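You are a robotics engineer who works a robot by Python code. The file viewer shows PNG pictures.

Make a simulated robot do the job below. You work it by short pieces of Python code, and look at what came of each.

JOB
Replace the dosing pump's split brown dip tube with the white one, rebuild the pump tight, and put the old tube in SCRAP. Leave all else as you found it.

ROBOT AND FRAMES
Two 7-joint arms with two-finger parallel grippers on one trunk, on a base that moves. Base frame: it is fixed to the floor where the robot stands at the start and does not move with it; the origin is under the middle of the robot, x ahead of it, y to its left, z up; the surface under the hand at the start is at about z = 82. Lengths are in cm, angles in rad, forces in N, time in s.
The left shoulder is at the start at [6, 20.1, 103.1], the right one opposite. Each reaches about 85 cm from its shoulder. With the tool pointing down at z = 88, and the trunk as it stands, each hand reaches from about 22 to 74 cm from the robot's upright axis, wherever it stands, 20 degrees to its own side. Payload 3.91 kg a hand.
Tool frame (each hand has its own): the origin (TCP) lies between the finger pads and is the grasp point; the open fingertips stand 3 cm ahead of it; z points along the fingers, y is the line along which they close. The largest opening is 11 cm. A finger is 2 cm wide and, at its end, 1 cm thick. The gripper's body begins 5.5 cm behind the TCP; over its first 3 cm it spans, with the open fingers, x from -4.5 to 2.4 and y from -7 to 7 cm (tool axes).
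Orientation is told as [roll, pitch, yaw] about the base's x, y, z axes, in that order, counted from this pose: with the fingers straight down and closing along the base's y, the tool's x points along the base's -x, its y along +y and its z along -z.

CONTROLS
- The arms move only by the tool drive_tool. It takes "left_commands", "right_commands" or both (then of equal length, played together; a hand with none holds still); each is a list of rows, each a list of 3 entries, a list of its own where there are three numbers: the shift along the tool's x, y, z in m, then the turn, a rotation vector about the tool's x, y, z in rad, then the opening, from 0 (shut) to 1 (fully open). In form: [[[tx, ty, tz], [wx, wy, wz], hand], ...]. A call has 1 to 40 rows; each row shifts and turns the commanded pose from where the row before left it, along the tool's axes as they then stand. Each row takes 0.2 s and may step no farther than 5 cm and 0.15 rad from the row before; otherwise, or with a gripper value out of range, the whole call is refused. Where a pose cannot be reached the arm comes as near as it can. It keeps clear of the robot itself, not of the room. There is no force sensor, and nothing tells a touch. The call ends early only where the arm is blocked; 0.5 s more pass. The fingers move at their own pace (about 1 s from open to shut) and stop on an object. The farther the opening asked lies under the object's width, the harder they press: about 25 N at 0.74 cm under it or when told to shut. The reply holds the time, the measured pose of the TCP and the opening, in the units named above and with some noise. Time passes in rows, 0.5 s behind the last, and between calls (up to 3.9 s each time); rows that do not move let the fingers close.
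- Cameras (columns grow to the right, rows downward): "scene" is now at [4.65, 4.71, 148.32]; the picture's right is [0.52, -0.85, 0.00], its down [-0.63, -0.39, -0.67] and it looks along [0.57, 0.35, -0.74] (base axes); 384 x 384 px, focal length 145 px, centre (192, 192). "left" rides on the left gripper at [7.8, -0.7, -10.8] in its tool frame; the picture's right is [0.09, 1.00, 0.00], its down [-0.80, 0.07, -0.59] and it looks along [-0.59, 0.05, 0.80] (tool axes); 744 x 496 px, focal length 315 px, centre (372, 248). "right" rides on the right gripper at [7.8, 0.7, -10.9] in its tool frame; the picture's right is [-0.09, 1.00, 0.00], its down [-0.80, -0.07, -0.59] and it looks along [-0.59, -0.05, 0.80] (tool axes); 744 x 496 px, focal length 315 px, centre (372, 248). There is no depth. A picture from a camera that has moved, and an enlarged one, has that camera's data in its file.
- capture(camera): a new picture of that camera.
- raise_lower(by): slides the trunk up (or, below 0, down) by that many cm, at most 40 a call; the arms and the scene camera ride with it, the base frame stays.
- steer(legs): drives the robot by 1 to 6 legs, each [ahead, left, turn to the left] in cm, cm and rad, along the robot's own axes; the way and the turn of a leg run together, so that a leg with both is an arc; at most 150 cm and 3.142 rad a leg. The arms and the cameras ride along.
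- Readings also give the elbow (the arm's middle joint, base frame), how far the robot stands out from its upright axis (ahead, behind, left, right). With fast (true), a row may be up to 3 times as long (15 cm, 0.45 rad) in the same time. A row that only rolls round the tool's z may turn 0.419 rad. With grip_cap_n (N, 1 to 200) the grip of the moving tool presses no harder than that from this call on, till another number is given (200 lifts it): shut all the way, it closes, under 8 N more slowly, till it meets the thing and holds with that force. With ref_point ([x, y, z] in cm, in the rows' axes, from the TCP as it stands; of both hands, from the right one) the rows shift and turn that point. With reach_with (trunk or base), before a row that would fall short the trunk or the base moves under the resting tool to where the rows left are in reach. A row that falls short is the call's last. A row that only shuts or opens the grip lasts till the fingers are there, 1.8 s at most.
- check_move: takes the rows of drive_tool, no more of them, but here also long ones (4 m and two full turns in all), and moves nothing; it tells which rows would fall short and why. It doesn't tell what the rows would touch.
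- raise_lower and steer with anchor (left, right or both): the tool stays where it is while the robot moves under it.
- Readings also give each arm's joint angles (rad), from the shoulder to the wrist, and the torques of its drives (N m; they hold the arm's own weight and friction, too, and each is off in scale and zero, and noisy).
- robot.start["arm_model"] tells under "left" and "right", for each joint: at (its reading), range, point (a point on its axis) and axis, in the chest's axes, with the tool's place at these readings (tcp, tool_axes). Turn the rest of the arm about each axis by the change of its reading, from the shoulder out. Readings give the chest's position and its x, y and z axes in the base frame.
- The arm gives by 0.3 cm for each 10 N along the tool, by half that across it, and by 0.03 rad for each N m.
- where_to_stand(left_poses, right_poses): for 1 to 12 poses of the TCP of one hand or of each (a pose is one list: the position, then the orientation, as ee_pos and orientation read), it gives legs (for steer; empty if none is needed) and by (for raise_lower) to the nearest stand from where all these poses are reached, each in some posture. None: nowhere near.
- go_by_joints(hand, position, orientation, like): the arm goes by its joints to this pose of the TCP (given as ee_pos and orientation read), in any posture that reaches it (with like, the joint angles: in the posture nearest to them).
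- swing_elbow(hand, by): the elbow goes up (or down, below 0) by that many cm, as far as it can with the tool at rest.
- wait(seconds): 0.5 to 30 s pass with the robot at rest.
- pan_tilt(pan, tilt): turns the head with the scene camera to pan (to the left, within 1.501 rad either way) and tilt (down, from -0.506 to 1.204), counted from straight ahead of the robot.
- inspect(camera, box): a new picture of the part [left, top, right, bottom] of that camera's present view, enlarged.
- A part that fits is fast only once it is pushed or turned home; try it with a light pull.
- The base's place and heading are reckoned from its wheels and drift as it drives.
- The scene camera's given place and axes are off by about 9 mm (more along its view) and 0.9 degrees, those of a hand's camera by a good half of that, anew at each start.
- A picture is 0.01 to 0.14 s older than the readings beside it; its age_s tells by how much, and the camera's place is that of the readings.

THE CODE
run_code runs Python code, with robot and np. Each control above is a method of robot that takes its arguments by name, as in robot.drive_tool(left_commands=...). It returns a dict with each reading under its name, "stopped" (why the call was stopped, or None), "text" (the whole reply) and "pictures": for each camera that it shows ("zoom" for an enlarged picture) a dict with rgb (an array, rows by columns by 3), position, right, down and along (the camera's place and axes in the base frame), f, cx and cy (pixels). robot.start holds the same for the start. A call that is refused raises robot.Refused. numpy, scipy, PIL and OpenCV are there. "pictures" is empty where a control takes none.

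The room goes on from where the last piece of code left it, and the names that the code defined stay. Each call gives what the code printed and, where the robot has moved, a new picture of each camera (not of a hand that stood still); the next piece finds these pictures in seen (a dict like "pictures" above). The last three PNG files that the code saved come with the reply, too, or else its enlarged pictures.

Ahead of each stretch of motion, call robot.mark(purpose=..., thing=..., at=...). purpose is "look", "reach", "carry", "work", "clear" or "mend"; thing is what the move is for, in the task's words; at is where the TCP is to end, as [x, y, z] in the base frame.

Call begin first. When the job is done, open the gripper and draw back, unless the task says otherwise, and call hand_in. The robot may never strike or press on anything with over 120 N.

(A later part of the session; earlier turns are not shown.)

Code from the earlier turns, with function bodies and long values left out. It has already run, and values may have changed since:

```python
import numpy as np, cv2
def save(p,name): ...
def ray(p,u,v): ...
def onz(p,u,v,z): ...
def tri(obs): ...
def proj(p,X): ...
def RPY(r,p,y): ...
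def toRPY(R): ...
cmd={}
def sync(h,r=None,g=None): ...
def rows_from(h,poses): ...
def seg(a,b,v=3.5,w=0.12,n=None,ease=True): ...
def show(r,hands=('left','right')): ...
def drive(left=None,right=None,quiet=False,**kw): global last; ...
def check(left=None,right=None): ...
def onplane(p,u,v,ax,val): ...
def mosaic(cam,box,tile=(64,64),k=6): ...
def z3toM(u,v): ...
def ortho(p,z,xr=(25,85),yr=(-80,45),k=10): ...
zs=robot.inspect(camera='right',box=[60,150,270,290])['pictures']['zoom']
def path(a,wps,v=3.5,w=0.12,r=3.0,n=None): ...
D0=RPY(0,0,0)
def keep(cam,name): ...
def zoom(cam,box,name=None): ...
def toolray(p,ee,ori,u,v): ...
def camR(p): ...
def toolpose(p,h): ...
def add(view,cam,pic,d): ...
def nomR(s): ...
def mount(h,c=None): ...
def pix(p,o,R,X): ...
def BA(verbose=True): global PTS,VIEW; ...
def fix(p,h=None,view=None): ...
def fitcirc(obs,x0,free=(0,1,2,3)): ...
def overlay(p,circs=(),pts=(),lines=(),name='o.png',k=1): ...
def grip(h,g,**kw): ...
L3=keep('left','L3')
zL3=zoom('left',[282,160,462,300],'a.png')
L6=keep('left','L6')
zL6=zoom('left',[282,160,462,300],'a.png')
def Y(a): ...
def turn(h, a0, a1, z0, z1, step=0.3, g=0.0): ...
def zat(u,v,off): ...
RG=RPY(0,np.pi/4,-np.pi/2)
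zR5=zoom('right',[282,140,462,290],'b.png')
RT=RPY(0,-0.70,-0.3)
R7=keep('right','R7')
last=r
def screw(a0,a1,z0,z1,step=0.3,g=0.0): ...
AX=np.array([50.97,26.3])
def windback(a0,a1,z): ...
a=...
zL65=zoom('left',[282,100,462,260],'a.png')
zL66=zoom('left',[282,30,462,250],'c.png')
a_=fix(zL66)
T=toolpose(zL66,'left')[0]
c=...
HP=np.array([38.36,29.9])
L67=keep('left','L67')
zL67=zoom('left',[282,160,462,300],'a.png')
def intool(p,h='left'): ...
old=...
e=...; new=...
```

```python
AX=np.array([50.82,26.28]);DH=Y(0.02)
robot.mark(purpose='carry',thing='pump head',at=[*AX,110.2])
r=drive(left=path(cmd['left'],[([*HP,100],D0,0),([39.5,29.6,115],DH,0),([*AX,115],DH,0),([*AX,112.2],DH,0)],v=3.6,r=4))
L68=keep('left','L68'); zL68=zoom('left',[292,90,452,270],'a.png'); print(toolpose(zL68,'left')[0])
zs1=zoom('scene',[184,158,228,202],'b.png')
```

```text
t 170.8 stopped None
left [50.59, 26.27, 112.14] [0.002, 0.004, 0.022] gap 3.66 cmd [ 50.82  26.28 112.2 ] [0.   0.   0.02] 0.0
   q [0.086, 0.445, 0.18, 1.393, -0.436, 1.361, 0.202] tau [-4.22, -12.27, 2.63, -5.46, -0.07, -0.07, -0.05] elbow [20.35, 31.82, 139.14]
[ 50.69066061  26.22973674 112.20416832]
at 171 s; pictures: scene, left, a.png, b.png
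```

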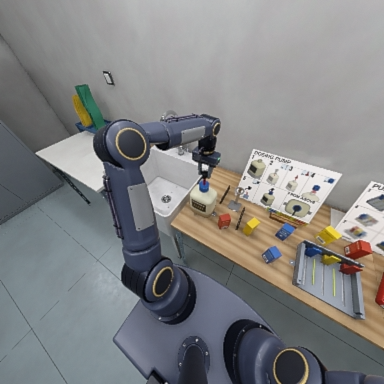

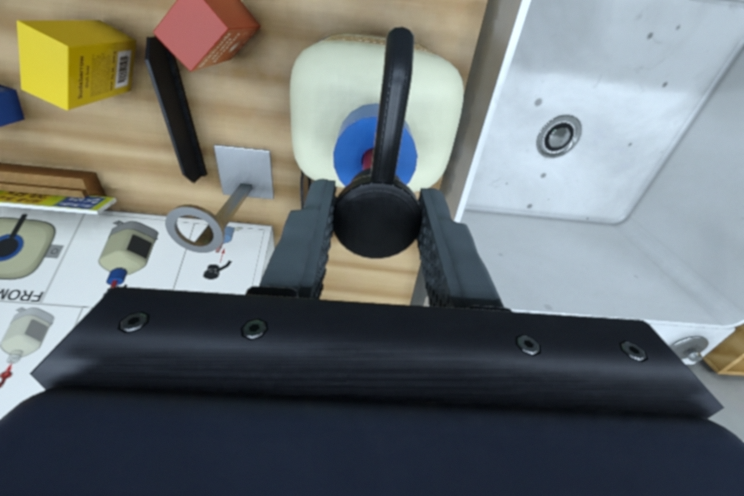

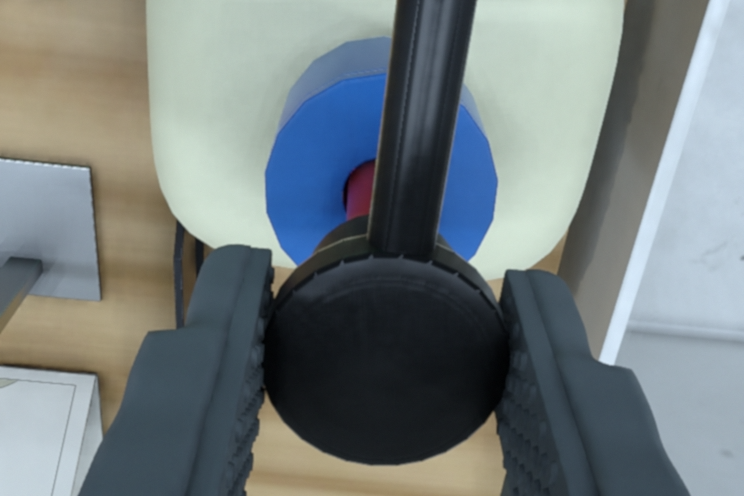

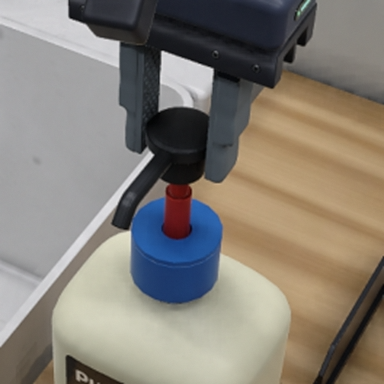

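```python
a_=fix(zL68);T=toolpose(zL68,'left')[0]
c,e=fitcirc([(a_,[(265,173),(277,133),(303,101),(340,79),(385,73),(488,140),(497,180),(493,220),(268,213),(282,248)])],[50.9,26.2,103.1,2.72],free=(0,1));print('collar now',c,e,c[:2]-T[:2])
a3=fix(L3,'left');T3=toolpose(L3,'left')[0]
c3,e=fitcirc([(fix(zL3),[(219,20),(222,72),(245,125),(543,35),(538,88),(513,133)])],[50.9,26.2,103.1,2.72],free=(0,1));print('collar then',c3,e,c3[:2]-T3[:2], 'head then',T3[:2]+[0.46,0.02])
overlay(a_,[tuple(c),(T[0]+.09,T[1]+.02,106.45,.75),(T[0]+.09,T[1]+.02,103.1,.75)],name='a.png')
```

```text
collar now [ 51.    26.28 103.1    2.72] 0.06 [0.30933939 0.05026326]
collar then [ 51.1   26.37 103.1    2.72] 0.06 [0.46083465 0.01081764] head then [51.09916535 26.37918236]
at 171 s; pictures: a.png
```

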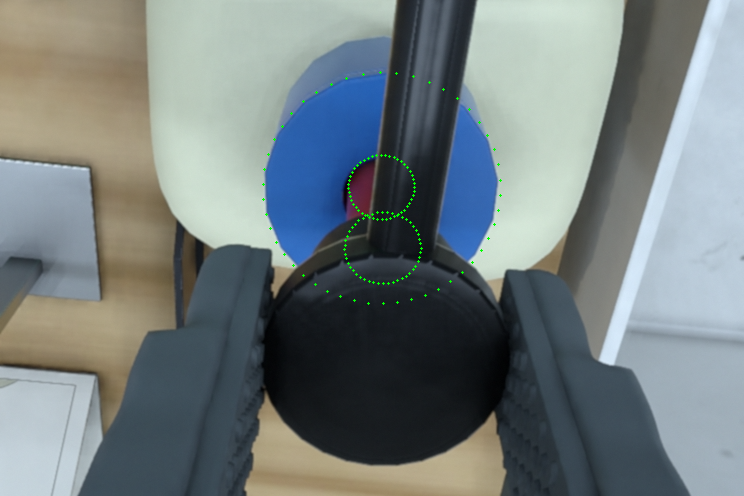

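```python
AX=np.array([50.95,26.29])
robot.mark(purpose='work',thing='pump head',at=[*AX,110.15])
r=drive(left=[([*AX,z],DH,0.0) for z in (111.95,111.6,111.25,110.9,110.55,110.2,109.9,109.65)])
L69=keep('left','L69'); zL69=zoom('left',[282,160,462,300],'a.png'); print(toolpose(zL69,'left')[0])
zs1=zoom('scene',[184,158,228,202],'b.png')
```

```text
t 172.7 stopped None
left [50.93, 26.22, 110.17] [0.002, 0.001, 0.023] gap 3.66 cmd [ 50.95  26.29 109.65] [0.   0.   0.02] 0.0
   q [0.098, 0.468, 0.169, 1.426, -0.445, 1.302, 0.208] tau [-3.47, -7.17, 1.37, -1.78, 0.08, -0.16, -0.02] elbow [21.1, 31.93, 139.07]
[ 50.97917347  26.27979196 110.32791839]
at 173 s; pictures: scene, left, a.png, b.png
```

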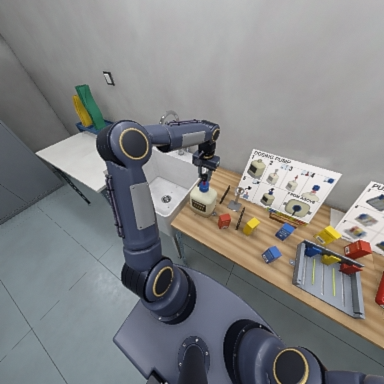

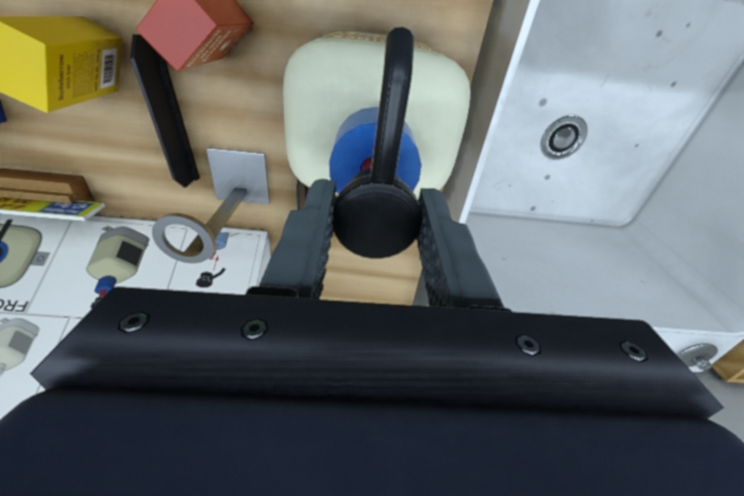

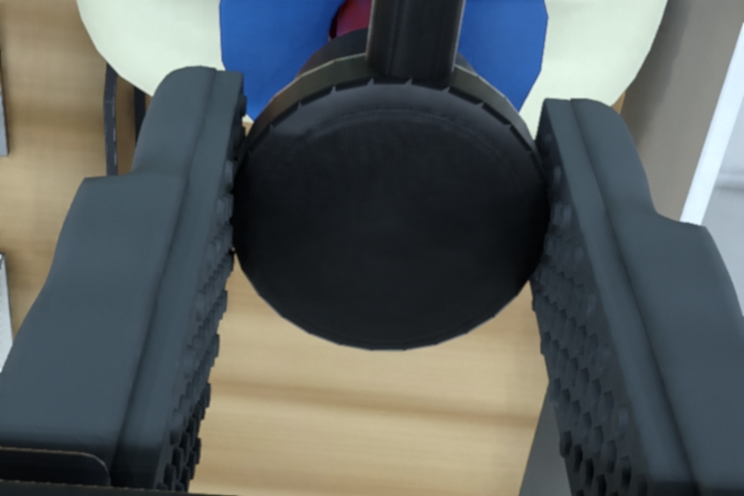

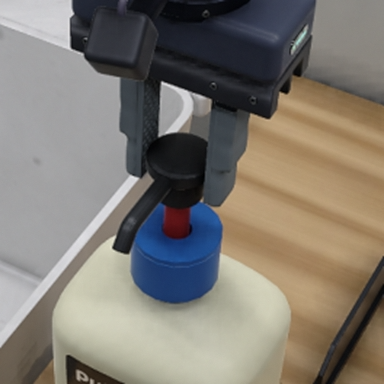

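```python
r=drive(left=[([*AX,z],DH,0.0) for z in (110.1,110.35,110.45)])
L70=keep('left','L70'); zL70=zoom('left',[282,160,462,300],'a.png'); print(toolpose(zL70,'left')[0])
zs2=zoom('scene',[184,158,228,202],'b.png')
def shift(A,B,box):
    l,t,rr,b=box;g=lambda p:cv2.cvtColor(np.ascontiguousarray(p['rgb']).astype(np.uint8),cv2.COLOR_RGB2GRAY).astype(np.float32)[t:b,l:rr]
    W=np.eye(2,3,dtype=np.float32);cc,W=cv2.findTransformECC(g(A),g(B),W,cv2.MOTION_TRANSLATION,(3,200,1e-6));return W[:,2].round(2),round(cc,3)
print('scene head',shift(zs1,zs2,(100,130,215,260)),'collar',shift(zs1,zs2,(125,250,230,310)))
print('hand cam: collar/tank',shift(L69,L70,(270,60,370,170)),'head',shift(L69,L70,(335,190,420,270)))
```

```text
t 173.3 stopped None
left [50.96, 26.22, 110.21] [0.002, 0.006, 0.021] gap 3.66 cmd [ 50.95  26.29 110.45] [0.   0.   0.02] 0.0
   q [0.096, 0.464, 0.169, 1.424, -0.442, 1.309, 0.206] tau [-5.36, -14.28, 3.27, -6.02, -0.03, 0.0, -0.03] elbow [21.1, 31.93, 139.07]
[ 50.9421858   26.26836785 110.35110643]
scene head (array([-0.26, -0.75], dtype=float32), 0.997) collar (array([-0.39, -0.18], dtype=float32), 0.99)
hand cam: collar/tank (array([0.3 , 0.53], dtype=float32), 0.989) head (array([0.06, 0.03], dtype=float32), 1.0)
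at 173 s; pictures: scene, a.png, b.png
```

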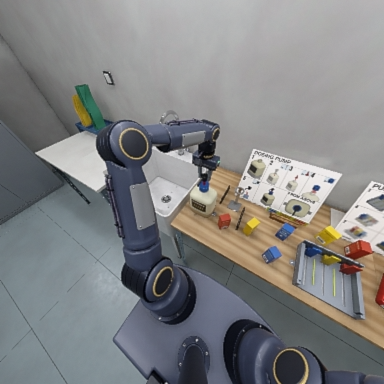

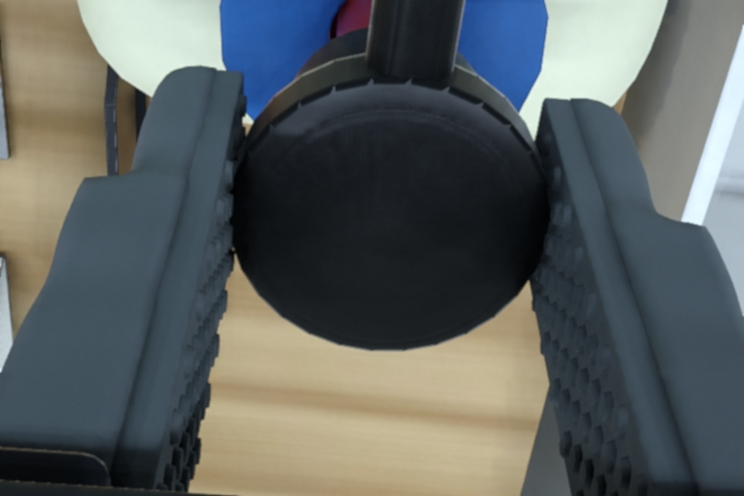

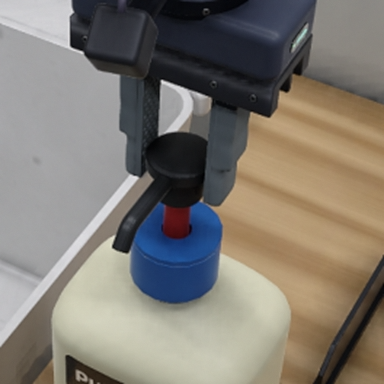

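```python
R8=keep('right','R8')
zR8=zoom('right',[270,0,470,134],'a.png')
b7=fix(R7);b8=fix(R8)
print(tri([(b7,334,162),(b8,330,102)]),tri([(b7,418,155),(b8,413,98)]))
for z in (85.0,85.5):
    print(z,[onz(b7,u,v,z).round(1) for u,v in [(272,0),(331,158),(422,150),(451,0)]],[onz(b8,u,v,z).round(1) for u,v in [(301,0),(328,98),(415,94),(424,0)]])
    print([onz(fix(zs,'right',view='R1'),u,v,z).round(1) for u,v in [(106,102),(356,145),(228,468)]])
print(cmd['right'][0],toolpose(R8,'right')[0],last['right_ee_pos'])
c,e=fitcirc([(fix(zR5),[(214,215),(260,107),(362,67),(468,108),(513,215),(468,325),(362,369),(258,322)])],[50.9,26.2,105.8,2.06],free=(0,1,2));print(c,c[:3]-toolpose(zR5,'right')[0])
```

```text
(array([ 64.56, -70.61,  85.12]), [0.09, 0.09]) (array([ 69.55, -61.63,  84.03]), [0.07, 0.07])
85.0 [array([ 46.7, -65. ,  85. ]), array([ 63.8, -70.5,  85. ]), array([ 66.9, -60.7,  85. ]), array([ 50.9, -55.5,  85. ])] [array([ 52.7, -67. ,  85. ]), array([ 63.9, -70.6,  85. ]), array([ 67.8, -61. ,  85. ]), array([ 56.9, -57.6,  85. ])]
[array([ 44.1, -64.3,  85. ]), array([ 47. , -54.7,  85. ]), array([ 64.6, -70.9,  85. ])]
85.5 [array([ 46.3, -64.8,  85.5]), array([ 63. , -70.1,  85.5]), array([ 66.1, -60.6,  85.5]), array([ 50.5, -55.5,  85.5])] [array([ 52.4, -66.8,  85.5]), array([ 63.4, -70.4,  85.5]), array([ 67.1, -60.9,  85.5]), array([ 56.5, -57.5,  85.5])]
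[array([ 43.9, -63.8,  85.5]), array([ 46.8, -54.3,  85.5]), array([ 64.2, -70.3,  85.5])]
[ 46.  -59.5 108. ] [ 45.8318424  -59.67386145 107.92081524] [45.7, -59.5, 107.86]
[ 50.78  26.28 105.66   2.06] [-0.02610083  1.59986704 -1.79838538]
at 173 s; pictures: a.png
```

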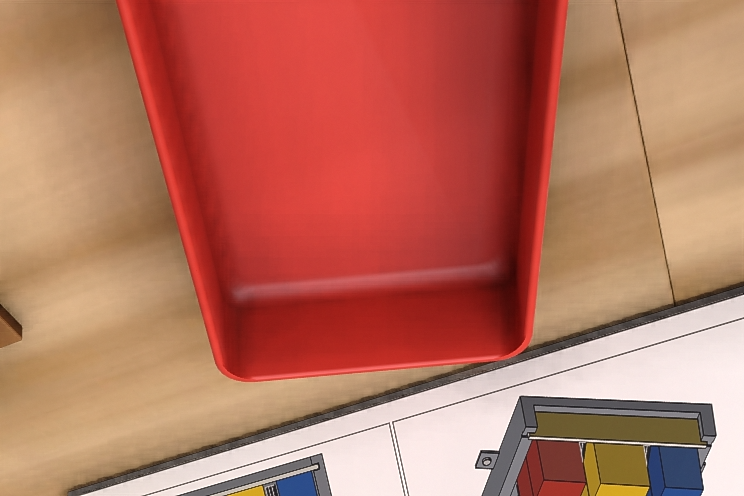

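```python
robot.mark(purpose='clear',thing='pump head',at=[36,36,118])
r=drive(left=[([*AX,110.1],DH,0.0),([*AX,110.1],DH,0.56)],quiet=True)
tube_top=RG.T@np.array([0,1.6,-1.8])
TOP=np.array([49.5,-60.66,84.45]);TT=TOP-RT@tube_top;print(TT)
TC=TT+[0.25,0.08,0.1]
PL=path(cmd['left'],[([*AX,118],D0,0.8),([36,36,119],D0,1.0)],v=3.2,r=3.5)
PR=seg(cmd['right'],(TC+[0,0,2.2],RT,0.0),n=len(PL))
robot.mark(purpose='carry',thing='old brown tube to SCRAP',at=list(TT))
c=check(left=PL,right=PR+[(TC,RT,0.0)])
if 'every row' in c['text']:
    r=drive(left=PL,right=PR)
    R9=keep('right','R9'); zR9=zoom('right',[222,60,522,300],'a.png'); print(toolpose(zR9,'right')[0])
    zs1=zoom('scene',[184,158,228,218],'b.png')
```

```text
[ 47.91703669 -60.17033207  86.19769919]
every row is in reach
t 177.0 stopped None
left [35.87, 35.97, 119.17] [0.0, -0.003, 0.005] gap 10.86 cmd [ 36.  36. 119.] [0. 0. 0.] 1.0
   q [0.251, -0.031, 0.077, 1.649, -0.344, 1.463, -0.143] tau [-2.45, -6.44, 2.67, -5.96, -0.17, 0.07, -0.02] elbow [5.0, 31.75, 143.04]
right [47.79, -60.22, 88.28] [0.001, -0.7, -0.3] gap 3.82 cmd [ 48.17 -60.09  88.5 ] [ 0.  -0.7 -0.3] 0.0
   q [0.819, 0.723, -0.113, 1.531, 1.424, 0.267, -1.998] tau [-3.25, -17.95, 1.06, -2.81, 0.09, 0.12, 0.05] elbow [21.13, -44.21, 129.13]
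[ 47.89146165 -60.19727418  88.21038887]
at 177 s; pictures: scene, right, left, a.png, b.png
```

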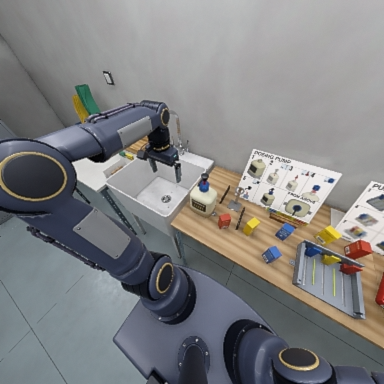

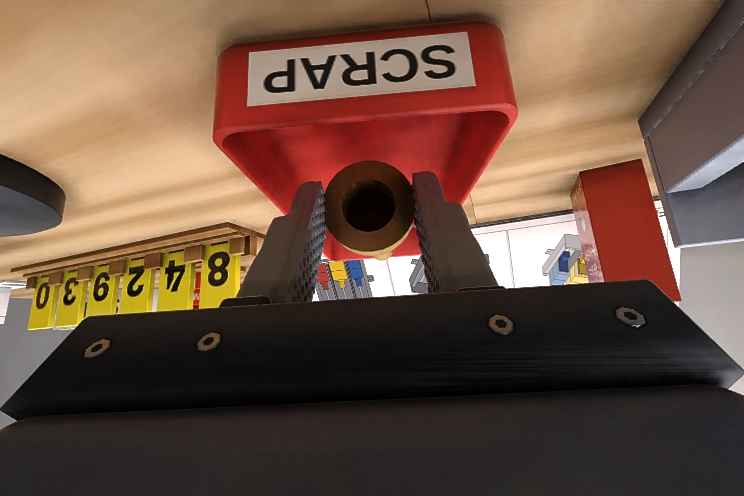

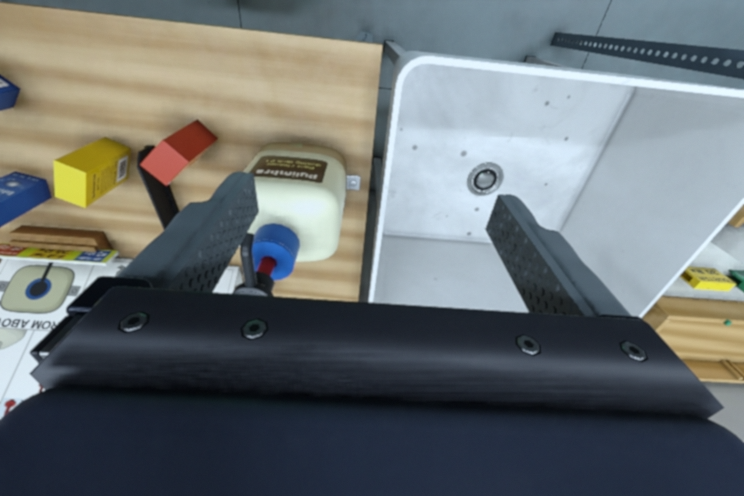

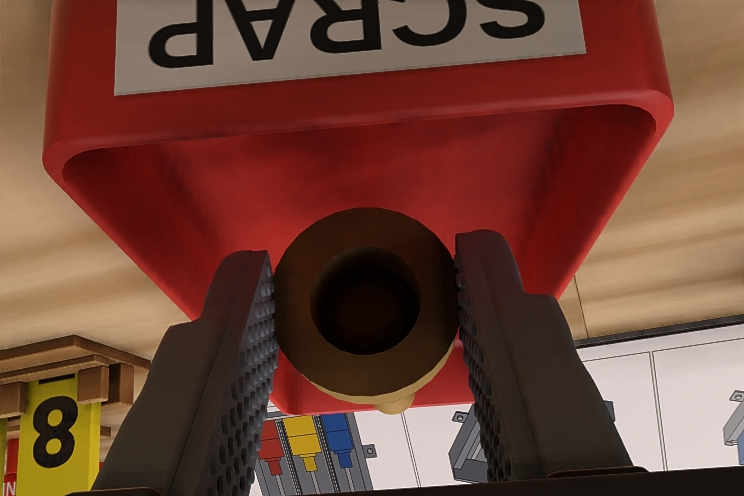

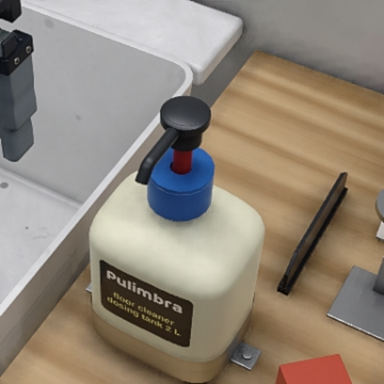

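```python
b9=fix(R9);ax=np.array([np.cos(-0.305),np.sin(-0.305),0]);lat=np.array([-ax[1],ax[0],0])
B=[onz(b9,u,v,82.0) for u,v in [(232,46),(355,31),(480,20)]];print([b.round(2) for b in B])
s0=B[1]@ax
def onax(p,u,v,s):
    o,d=ray(p,u,v);return o+d*(s-o@ax)/(d@ax)
print('rim',onax(b9,365,114,s0-0.1).round(2),onax(b9,365,122,s0+0.3).round(2))
print('tri',tri([(b9,222,138),(fix(zs,'right',view='R1'),110,103)]),tri([(b9,512,108),(fix(zs,'right',view='R1'),352,142)]))
print('flange top along',TOP@ax-s0,'lat',(TOP-B[1])@lat,'foot end',TOP@ax-s0+14.7)
for x,z in [(1,3),(1.3,0),(1.6,-3),(2.4,-5.5)]:
    Q=TT+RT@np.array([x,0,z]);print(x,z,(Q@ax-s0).round(2),Q[2].round(2))
```

```text
[array([ 43.91, -63.3 ,  82.  ]), array([ 45.14, -59.19,  82.  ]), array([ 46.49, -55.23,  82.  ])]
rim [ 45.09 -59.01  85.3 ] [ 45.46 -59.16  85.29]
tri (array([ 44.  , -63.65,  85.43]), [0.03, 0.03]) (array([ 46.78, -54.69,  85.26]), [0.08, 0.08])
flange top along 4.599365538218159 lat -0.0887207044834168 foot end 19.299365538218158
1 3 4.11 83.26
1.3 0 1.95 85.36
1.6 -3 -0.21 87.46
2.4 -5.5 -2.44 88.86
at 177 s; pictures: none, as the robot has not moved
```

```python
TC=TT+[0.15,0.08,0.15]
r=drive(right=[(TC+[0,0,d],RT,0.0) for d in (1.4,0.7,0.25,0.0)])
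zR10=zoom('right',[222,60,522,300],'a.png'); print(toolpose(zR10,'right')[0])
robot.mark(purpose='clear',thing='old brown tube in SCRAP',at=[42,-56,106])
if r['stopped'] is None:
    r=drive(right=[(TC,RT,0.38),(TC,RT,0.43),(TC,RT,0.5),(TC,RT,0.5)])
    zR11=zoom('right',[222,60,522,300],'b.png')
```

```text
t 178.4 stopped None
right [47.8, -60.25, 86.29] [-0.001, -0.704, -0.296] gap 3.82 cmd [ 48.07 -60.09  86.35] [ 0.  -0.7 -0.3] 0.0
   q [0.874, 0.768, -0.051, 1.518, 1.538, 0.246, -2.15] tau [-2.57, -17.61, 1.19, -2.42, 0.16, 0.21, 0.02] elbow [21.06, -45.31, 127.92]
[ 48.00286353 -60.10809918  86.31250162]
t 179.5 stopped None
right [47.75, -60.23, 86.16] [0.009, -0.699, -0.304] gap 5.48 cmd [ 48.07 -60.09  86.35] [ 0.  -0.7 -0.3] 0.5
   q [0.871, 0.77, -0.058, 1.517, 1.517, 0.251, -2.122] tau [-2.88, -18.54, 1.23, -2.45, 0.1, 0.27, 0.03] elbow [20.73, -45.37, 127.71]
at 180 s; pictures: scene, right, a.png, b.png
```

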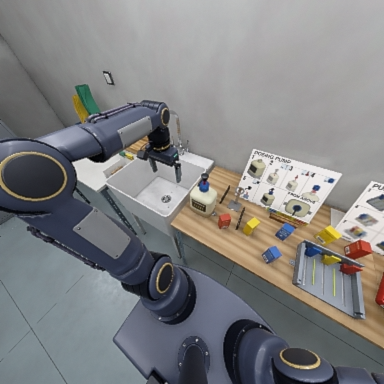

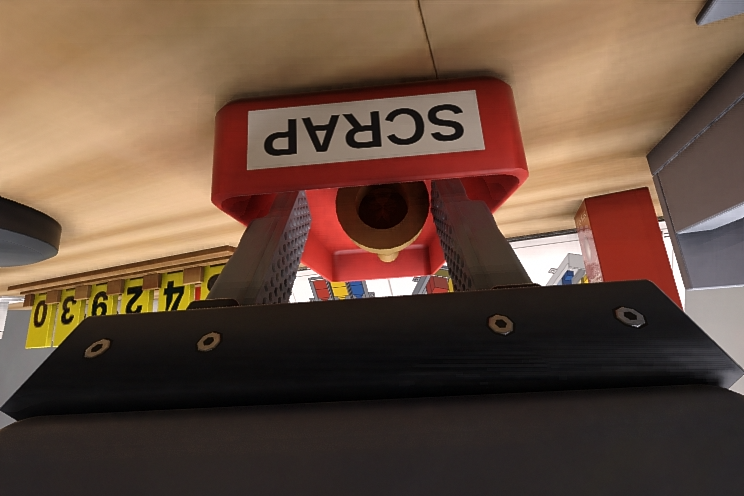

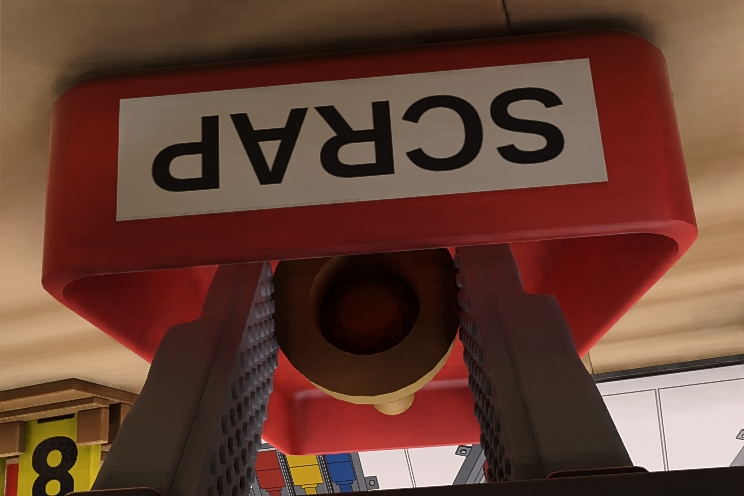

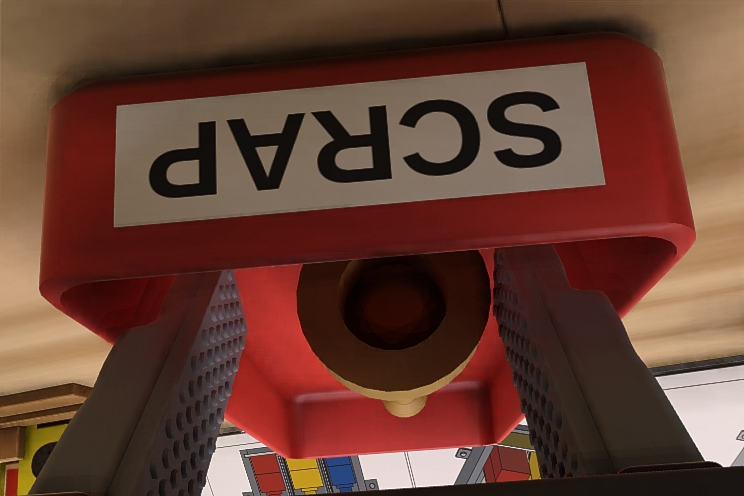

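```python
P=path(cmd['right'],[(TC+[-1,0.3,6],RT,0.52),([43,-56,110],RPY(0,-0.2,-0.3),1.0)],v=3.2,r=3)
r=drive(right=P)
R12=keep('right','R12'); zR12=zoom('right',[242,40,502,290],'a.png')
zs1=zoom('scene',[180,140,384,344],'b.png')
zs2=zoom('scene',[188,168,222,202],'c.png')
```

```text
t 182.0 stopped None
right [42.69, -55.96, 109.85] [0.001, -0.197, -0.297] gap 10.97 cmd [ 43. -56. 110.] [ 0.  -0.2 -0.3] 1.0
   q [0.014, 0.468, -1.009, 1.326, 0.323, 1.112, -0.696] tau [-2.66, -10.38, -0.31, -4.16, 0.18, -0.21, -0.03] elbow [21.25, -30.75, 139.54]
at 182 s; pictures: scene, right, a.png, b.png, c.png
```

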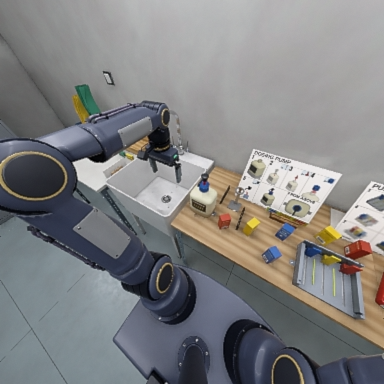

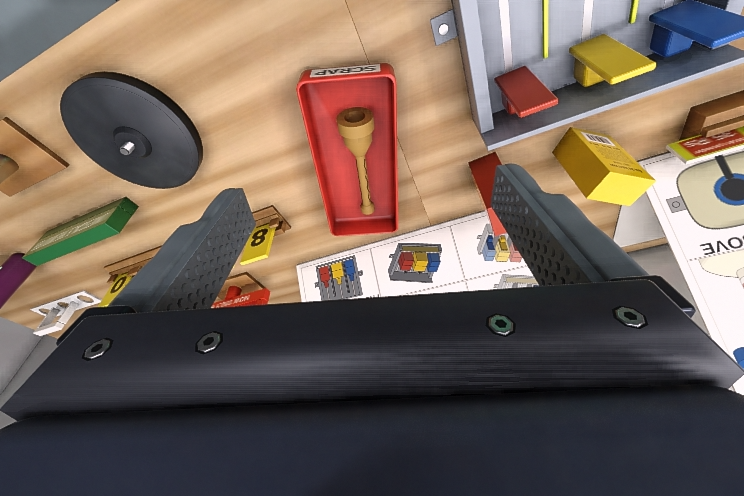

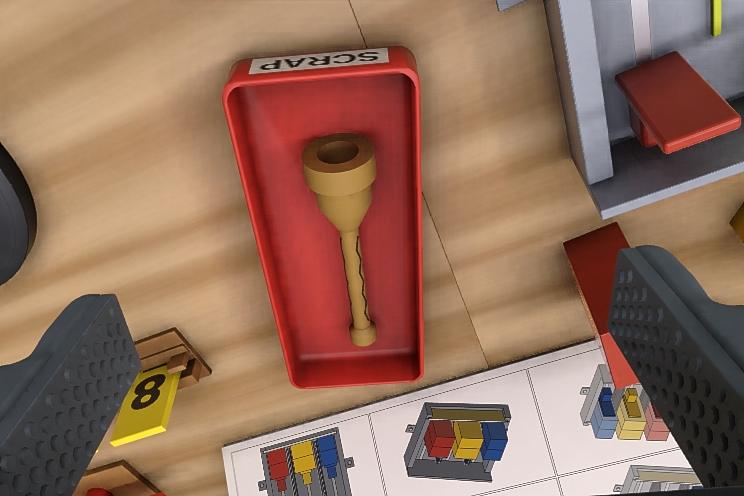

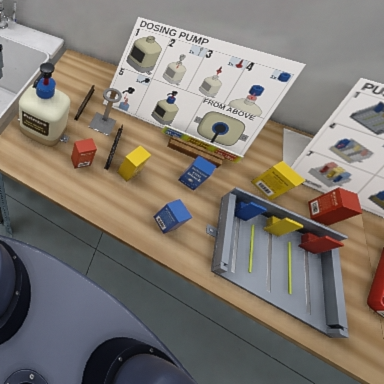

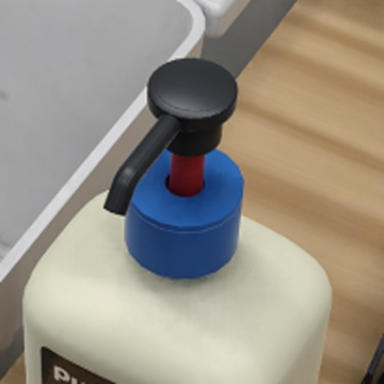

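Request:
hand_in()

```text
Handed in.
```

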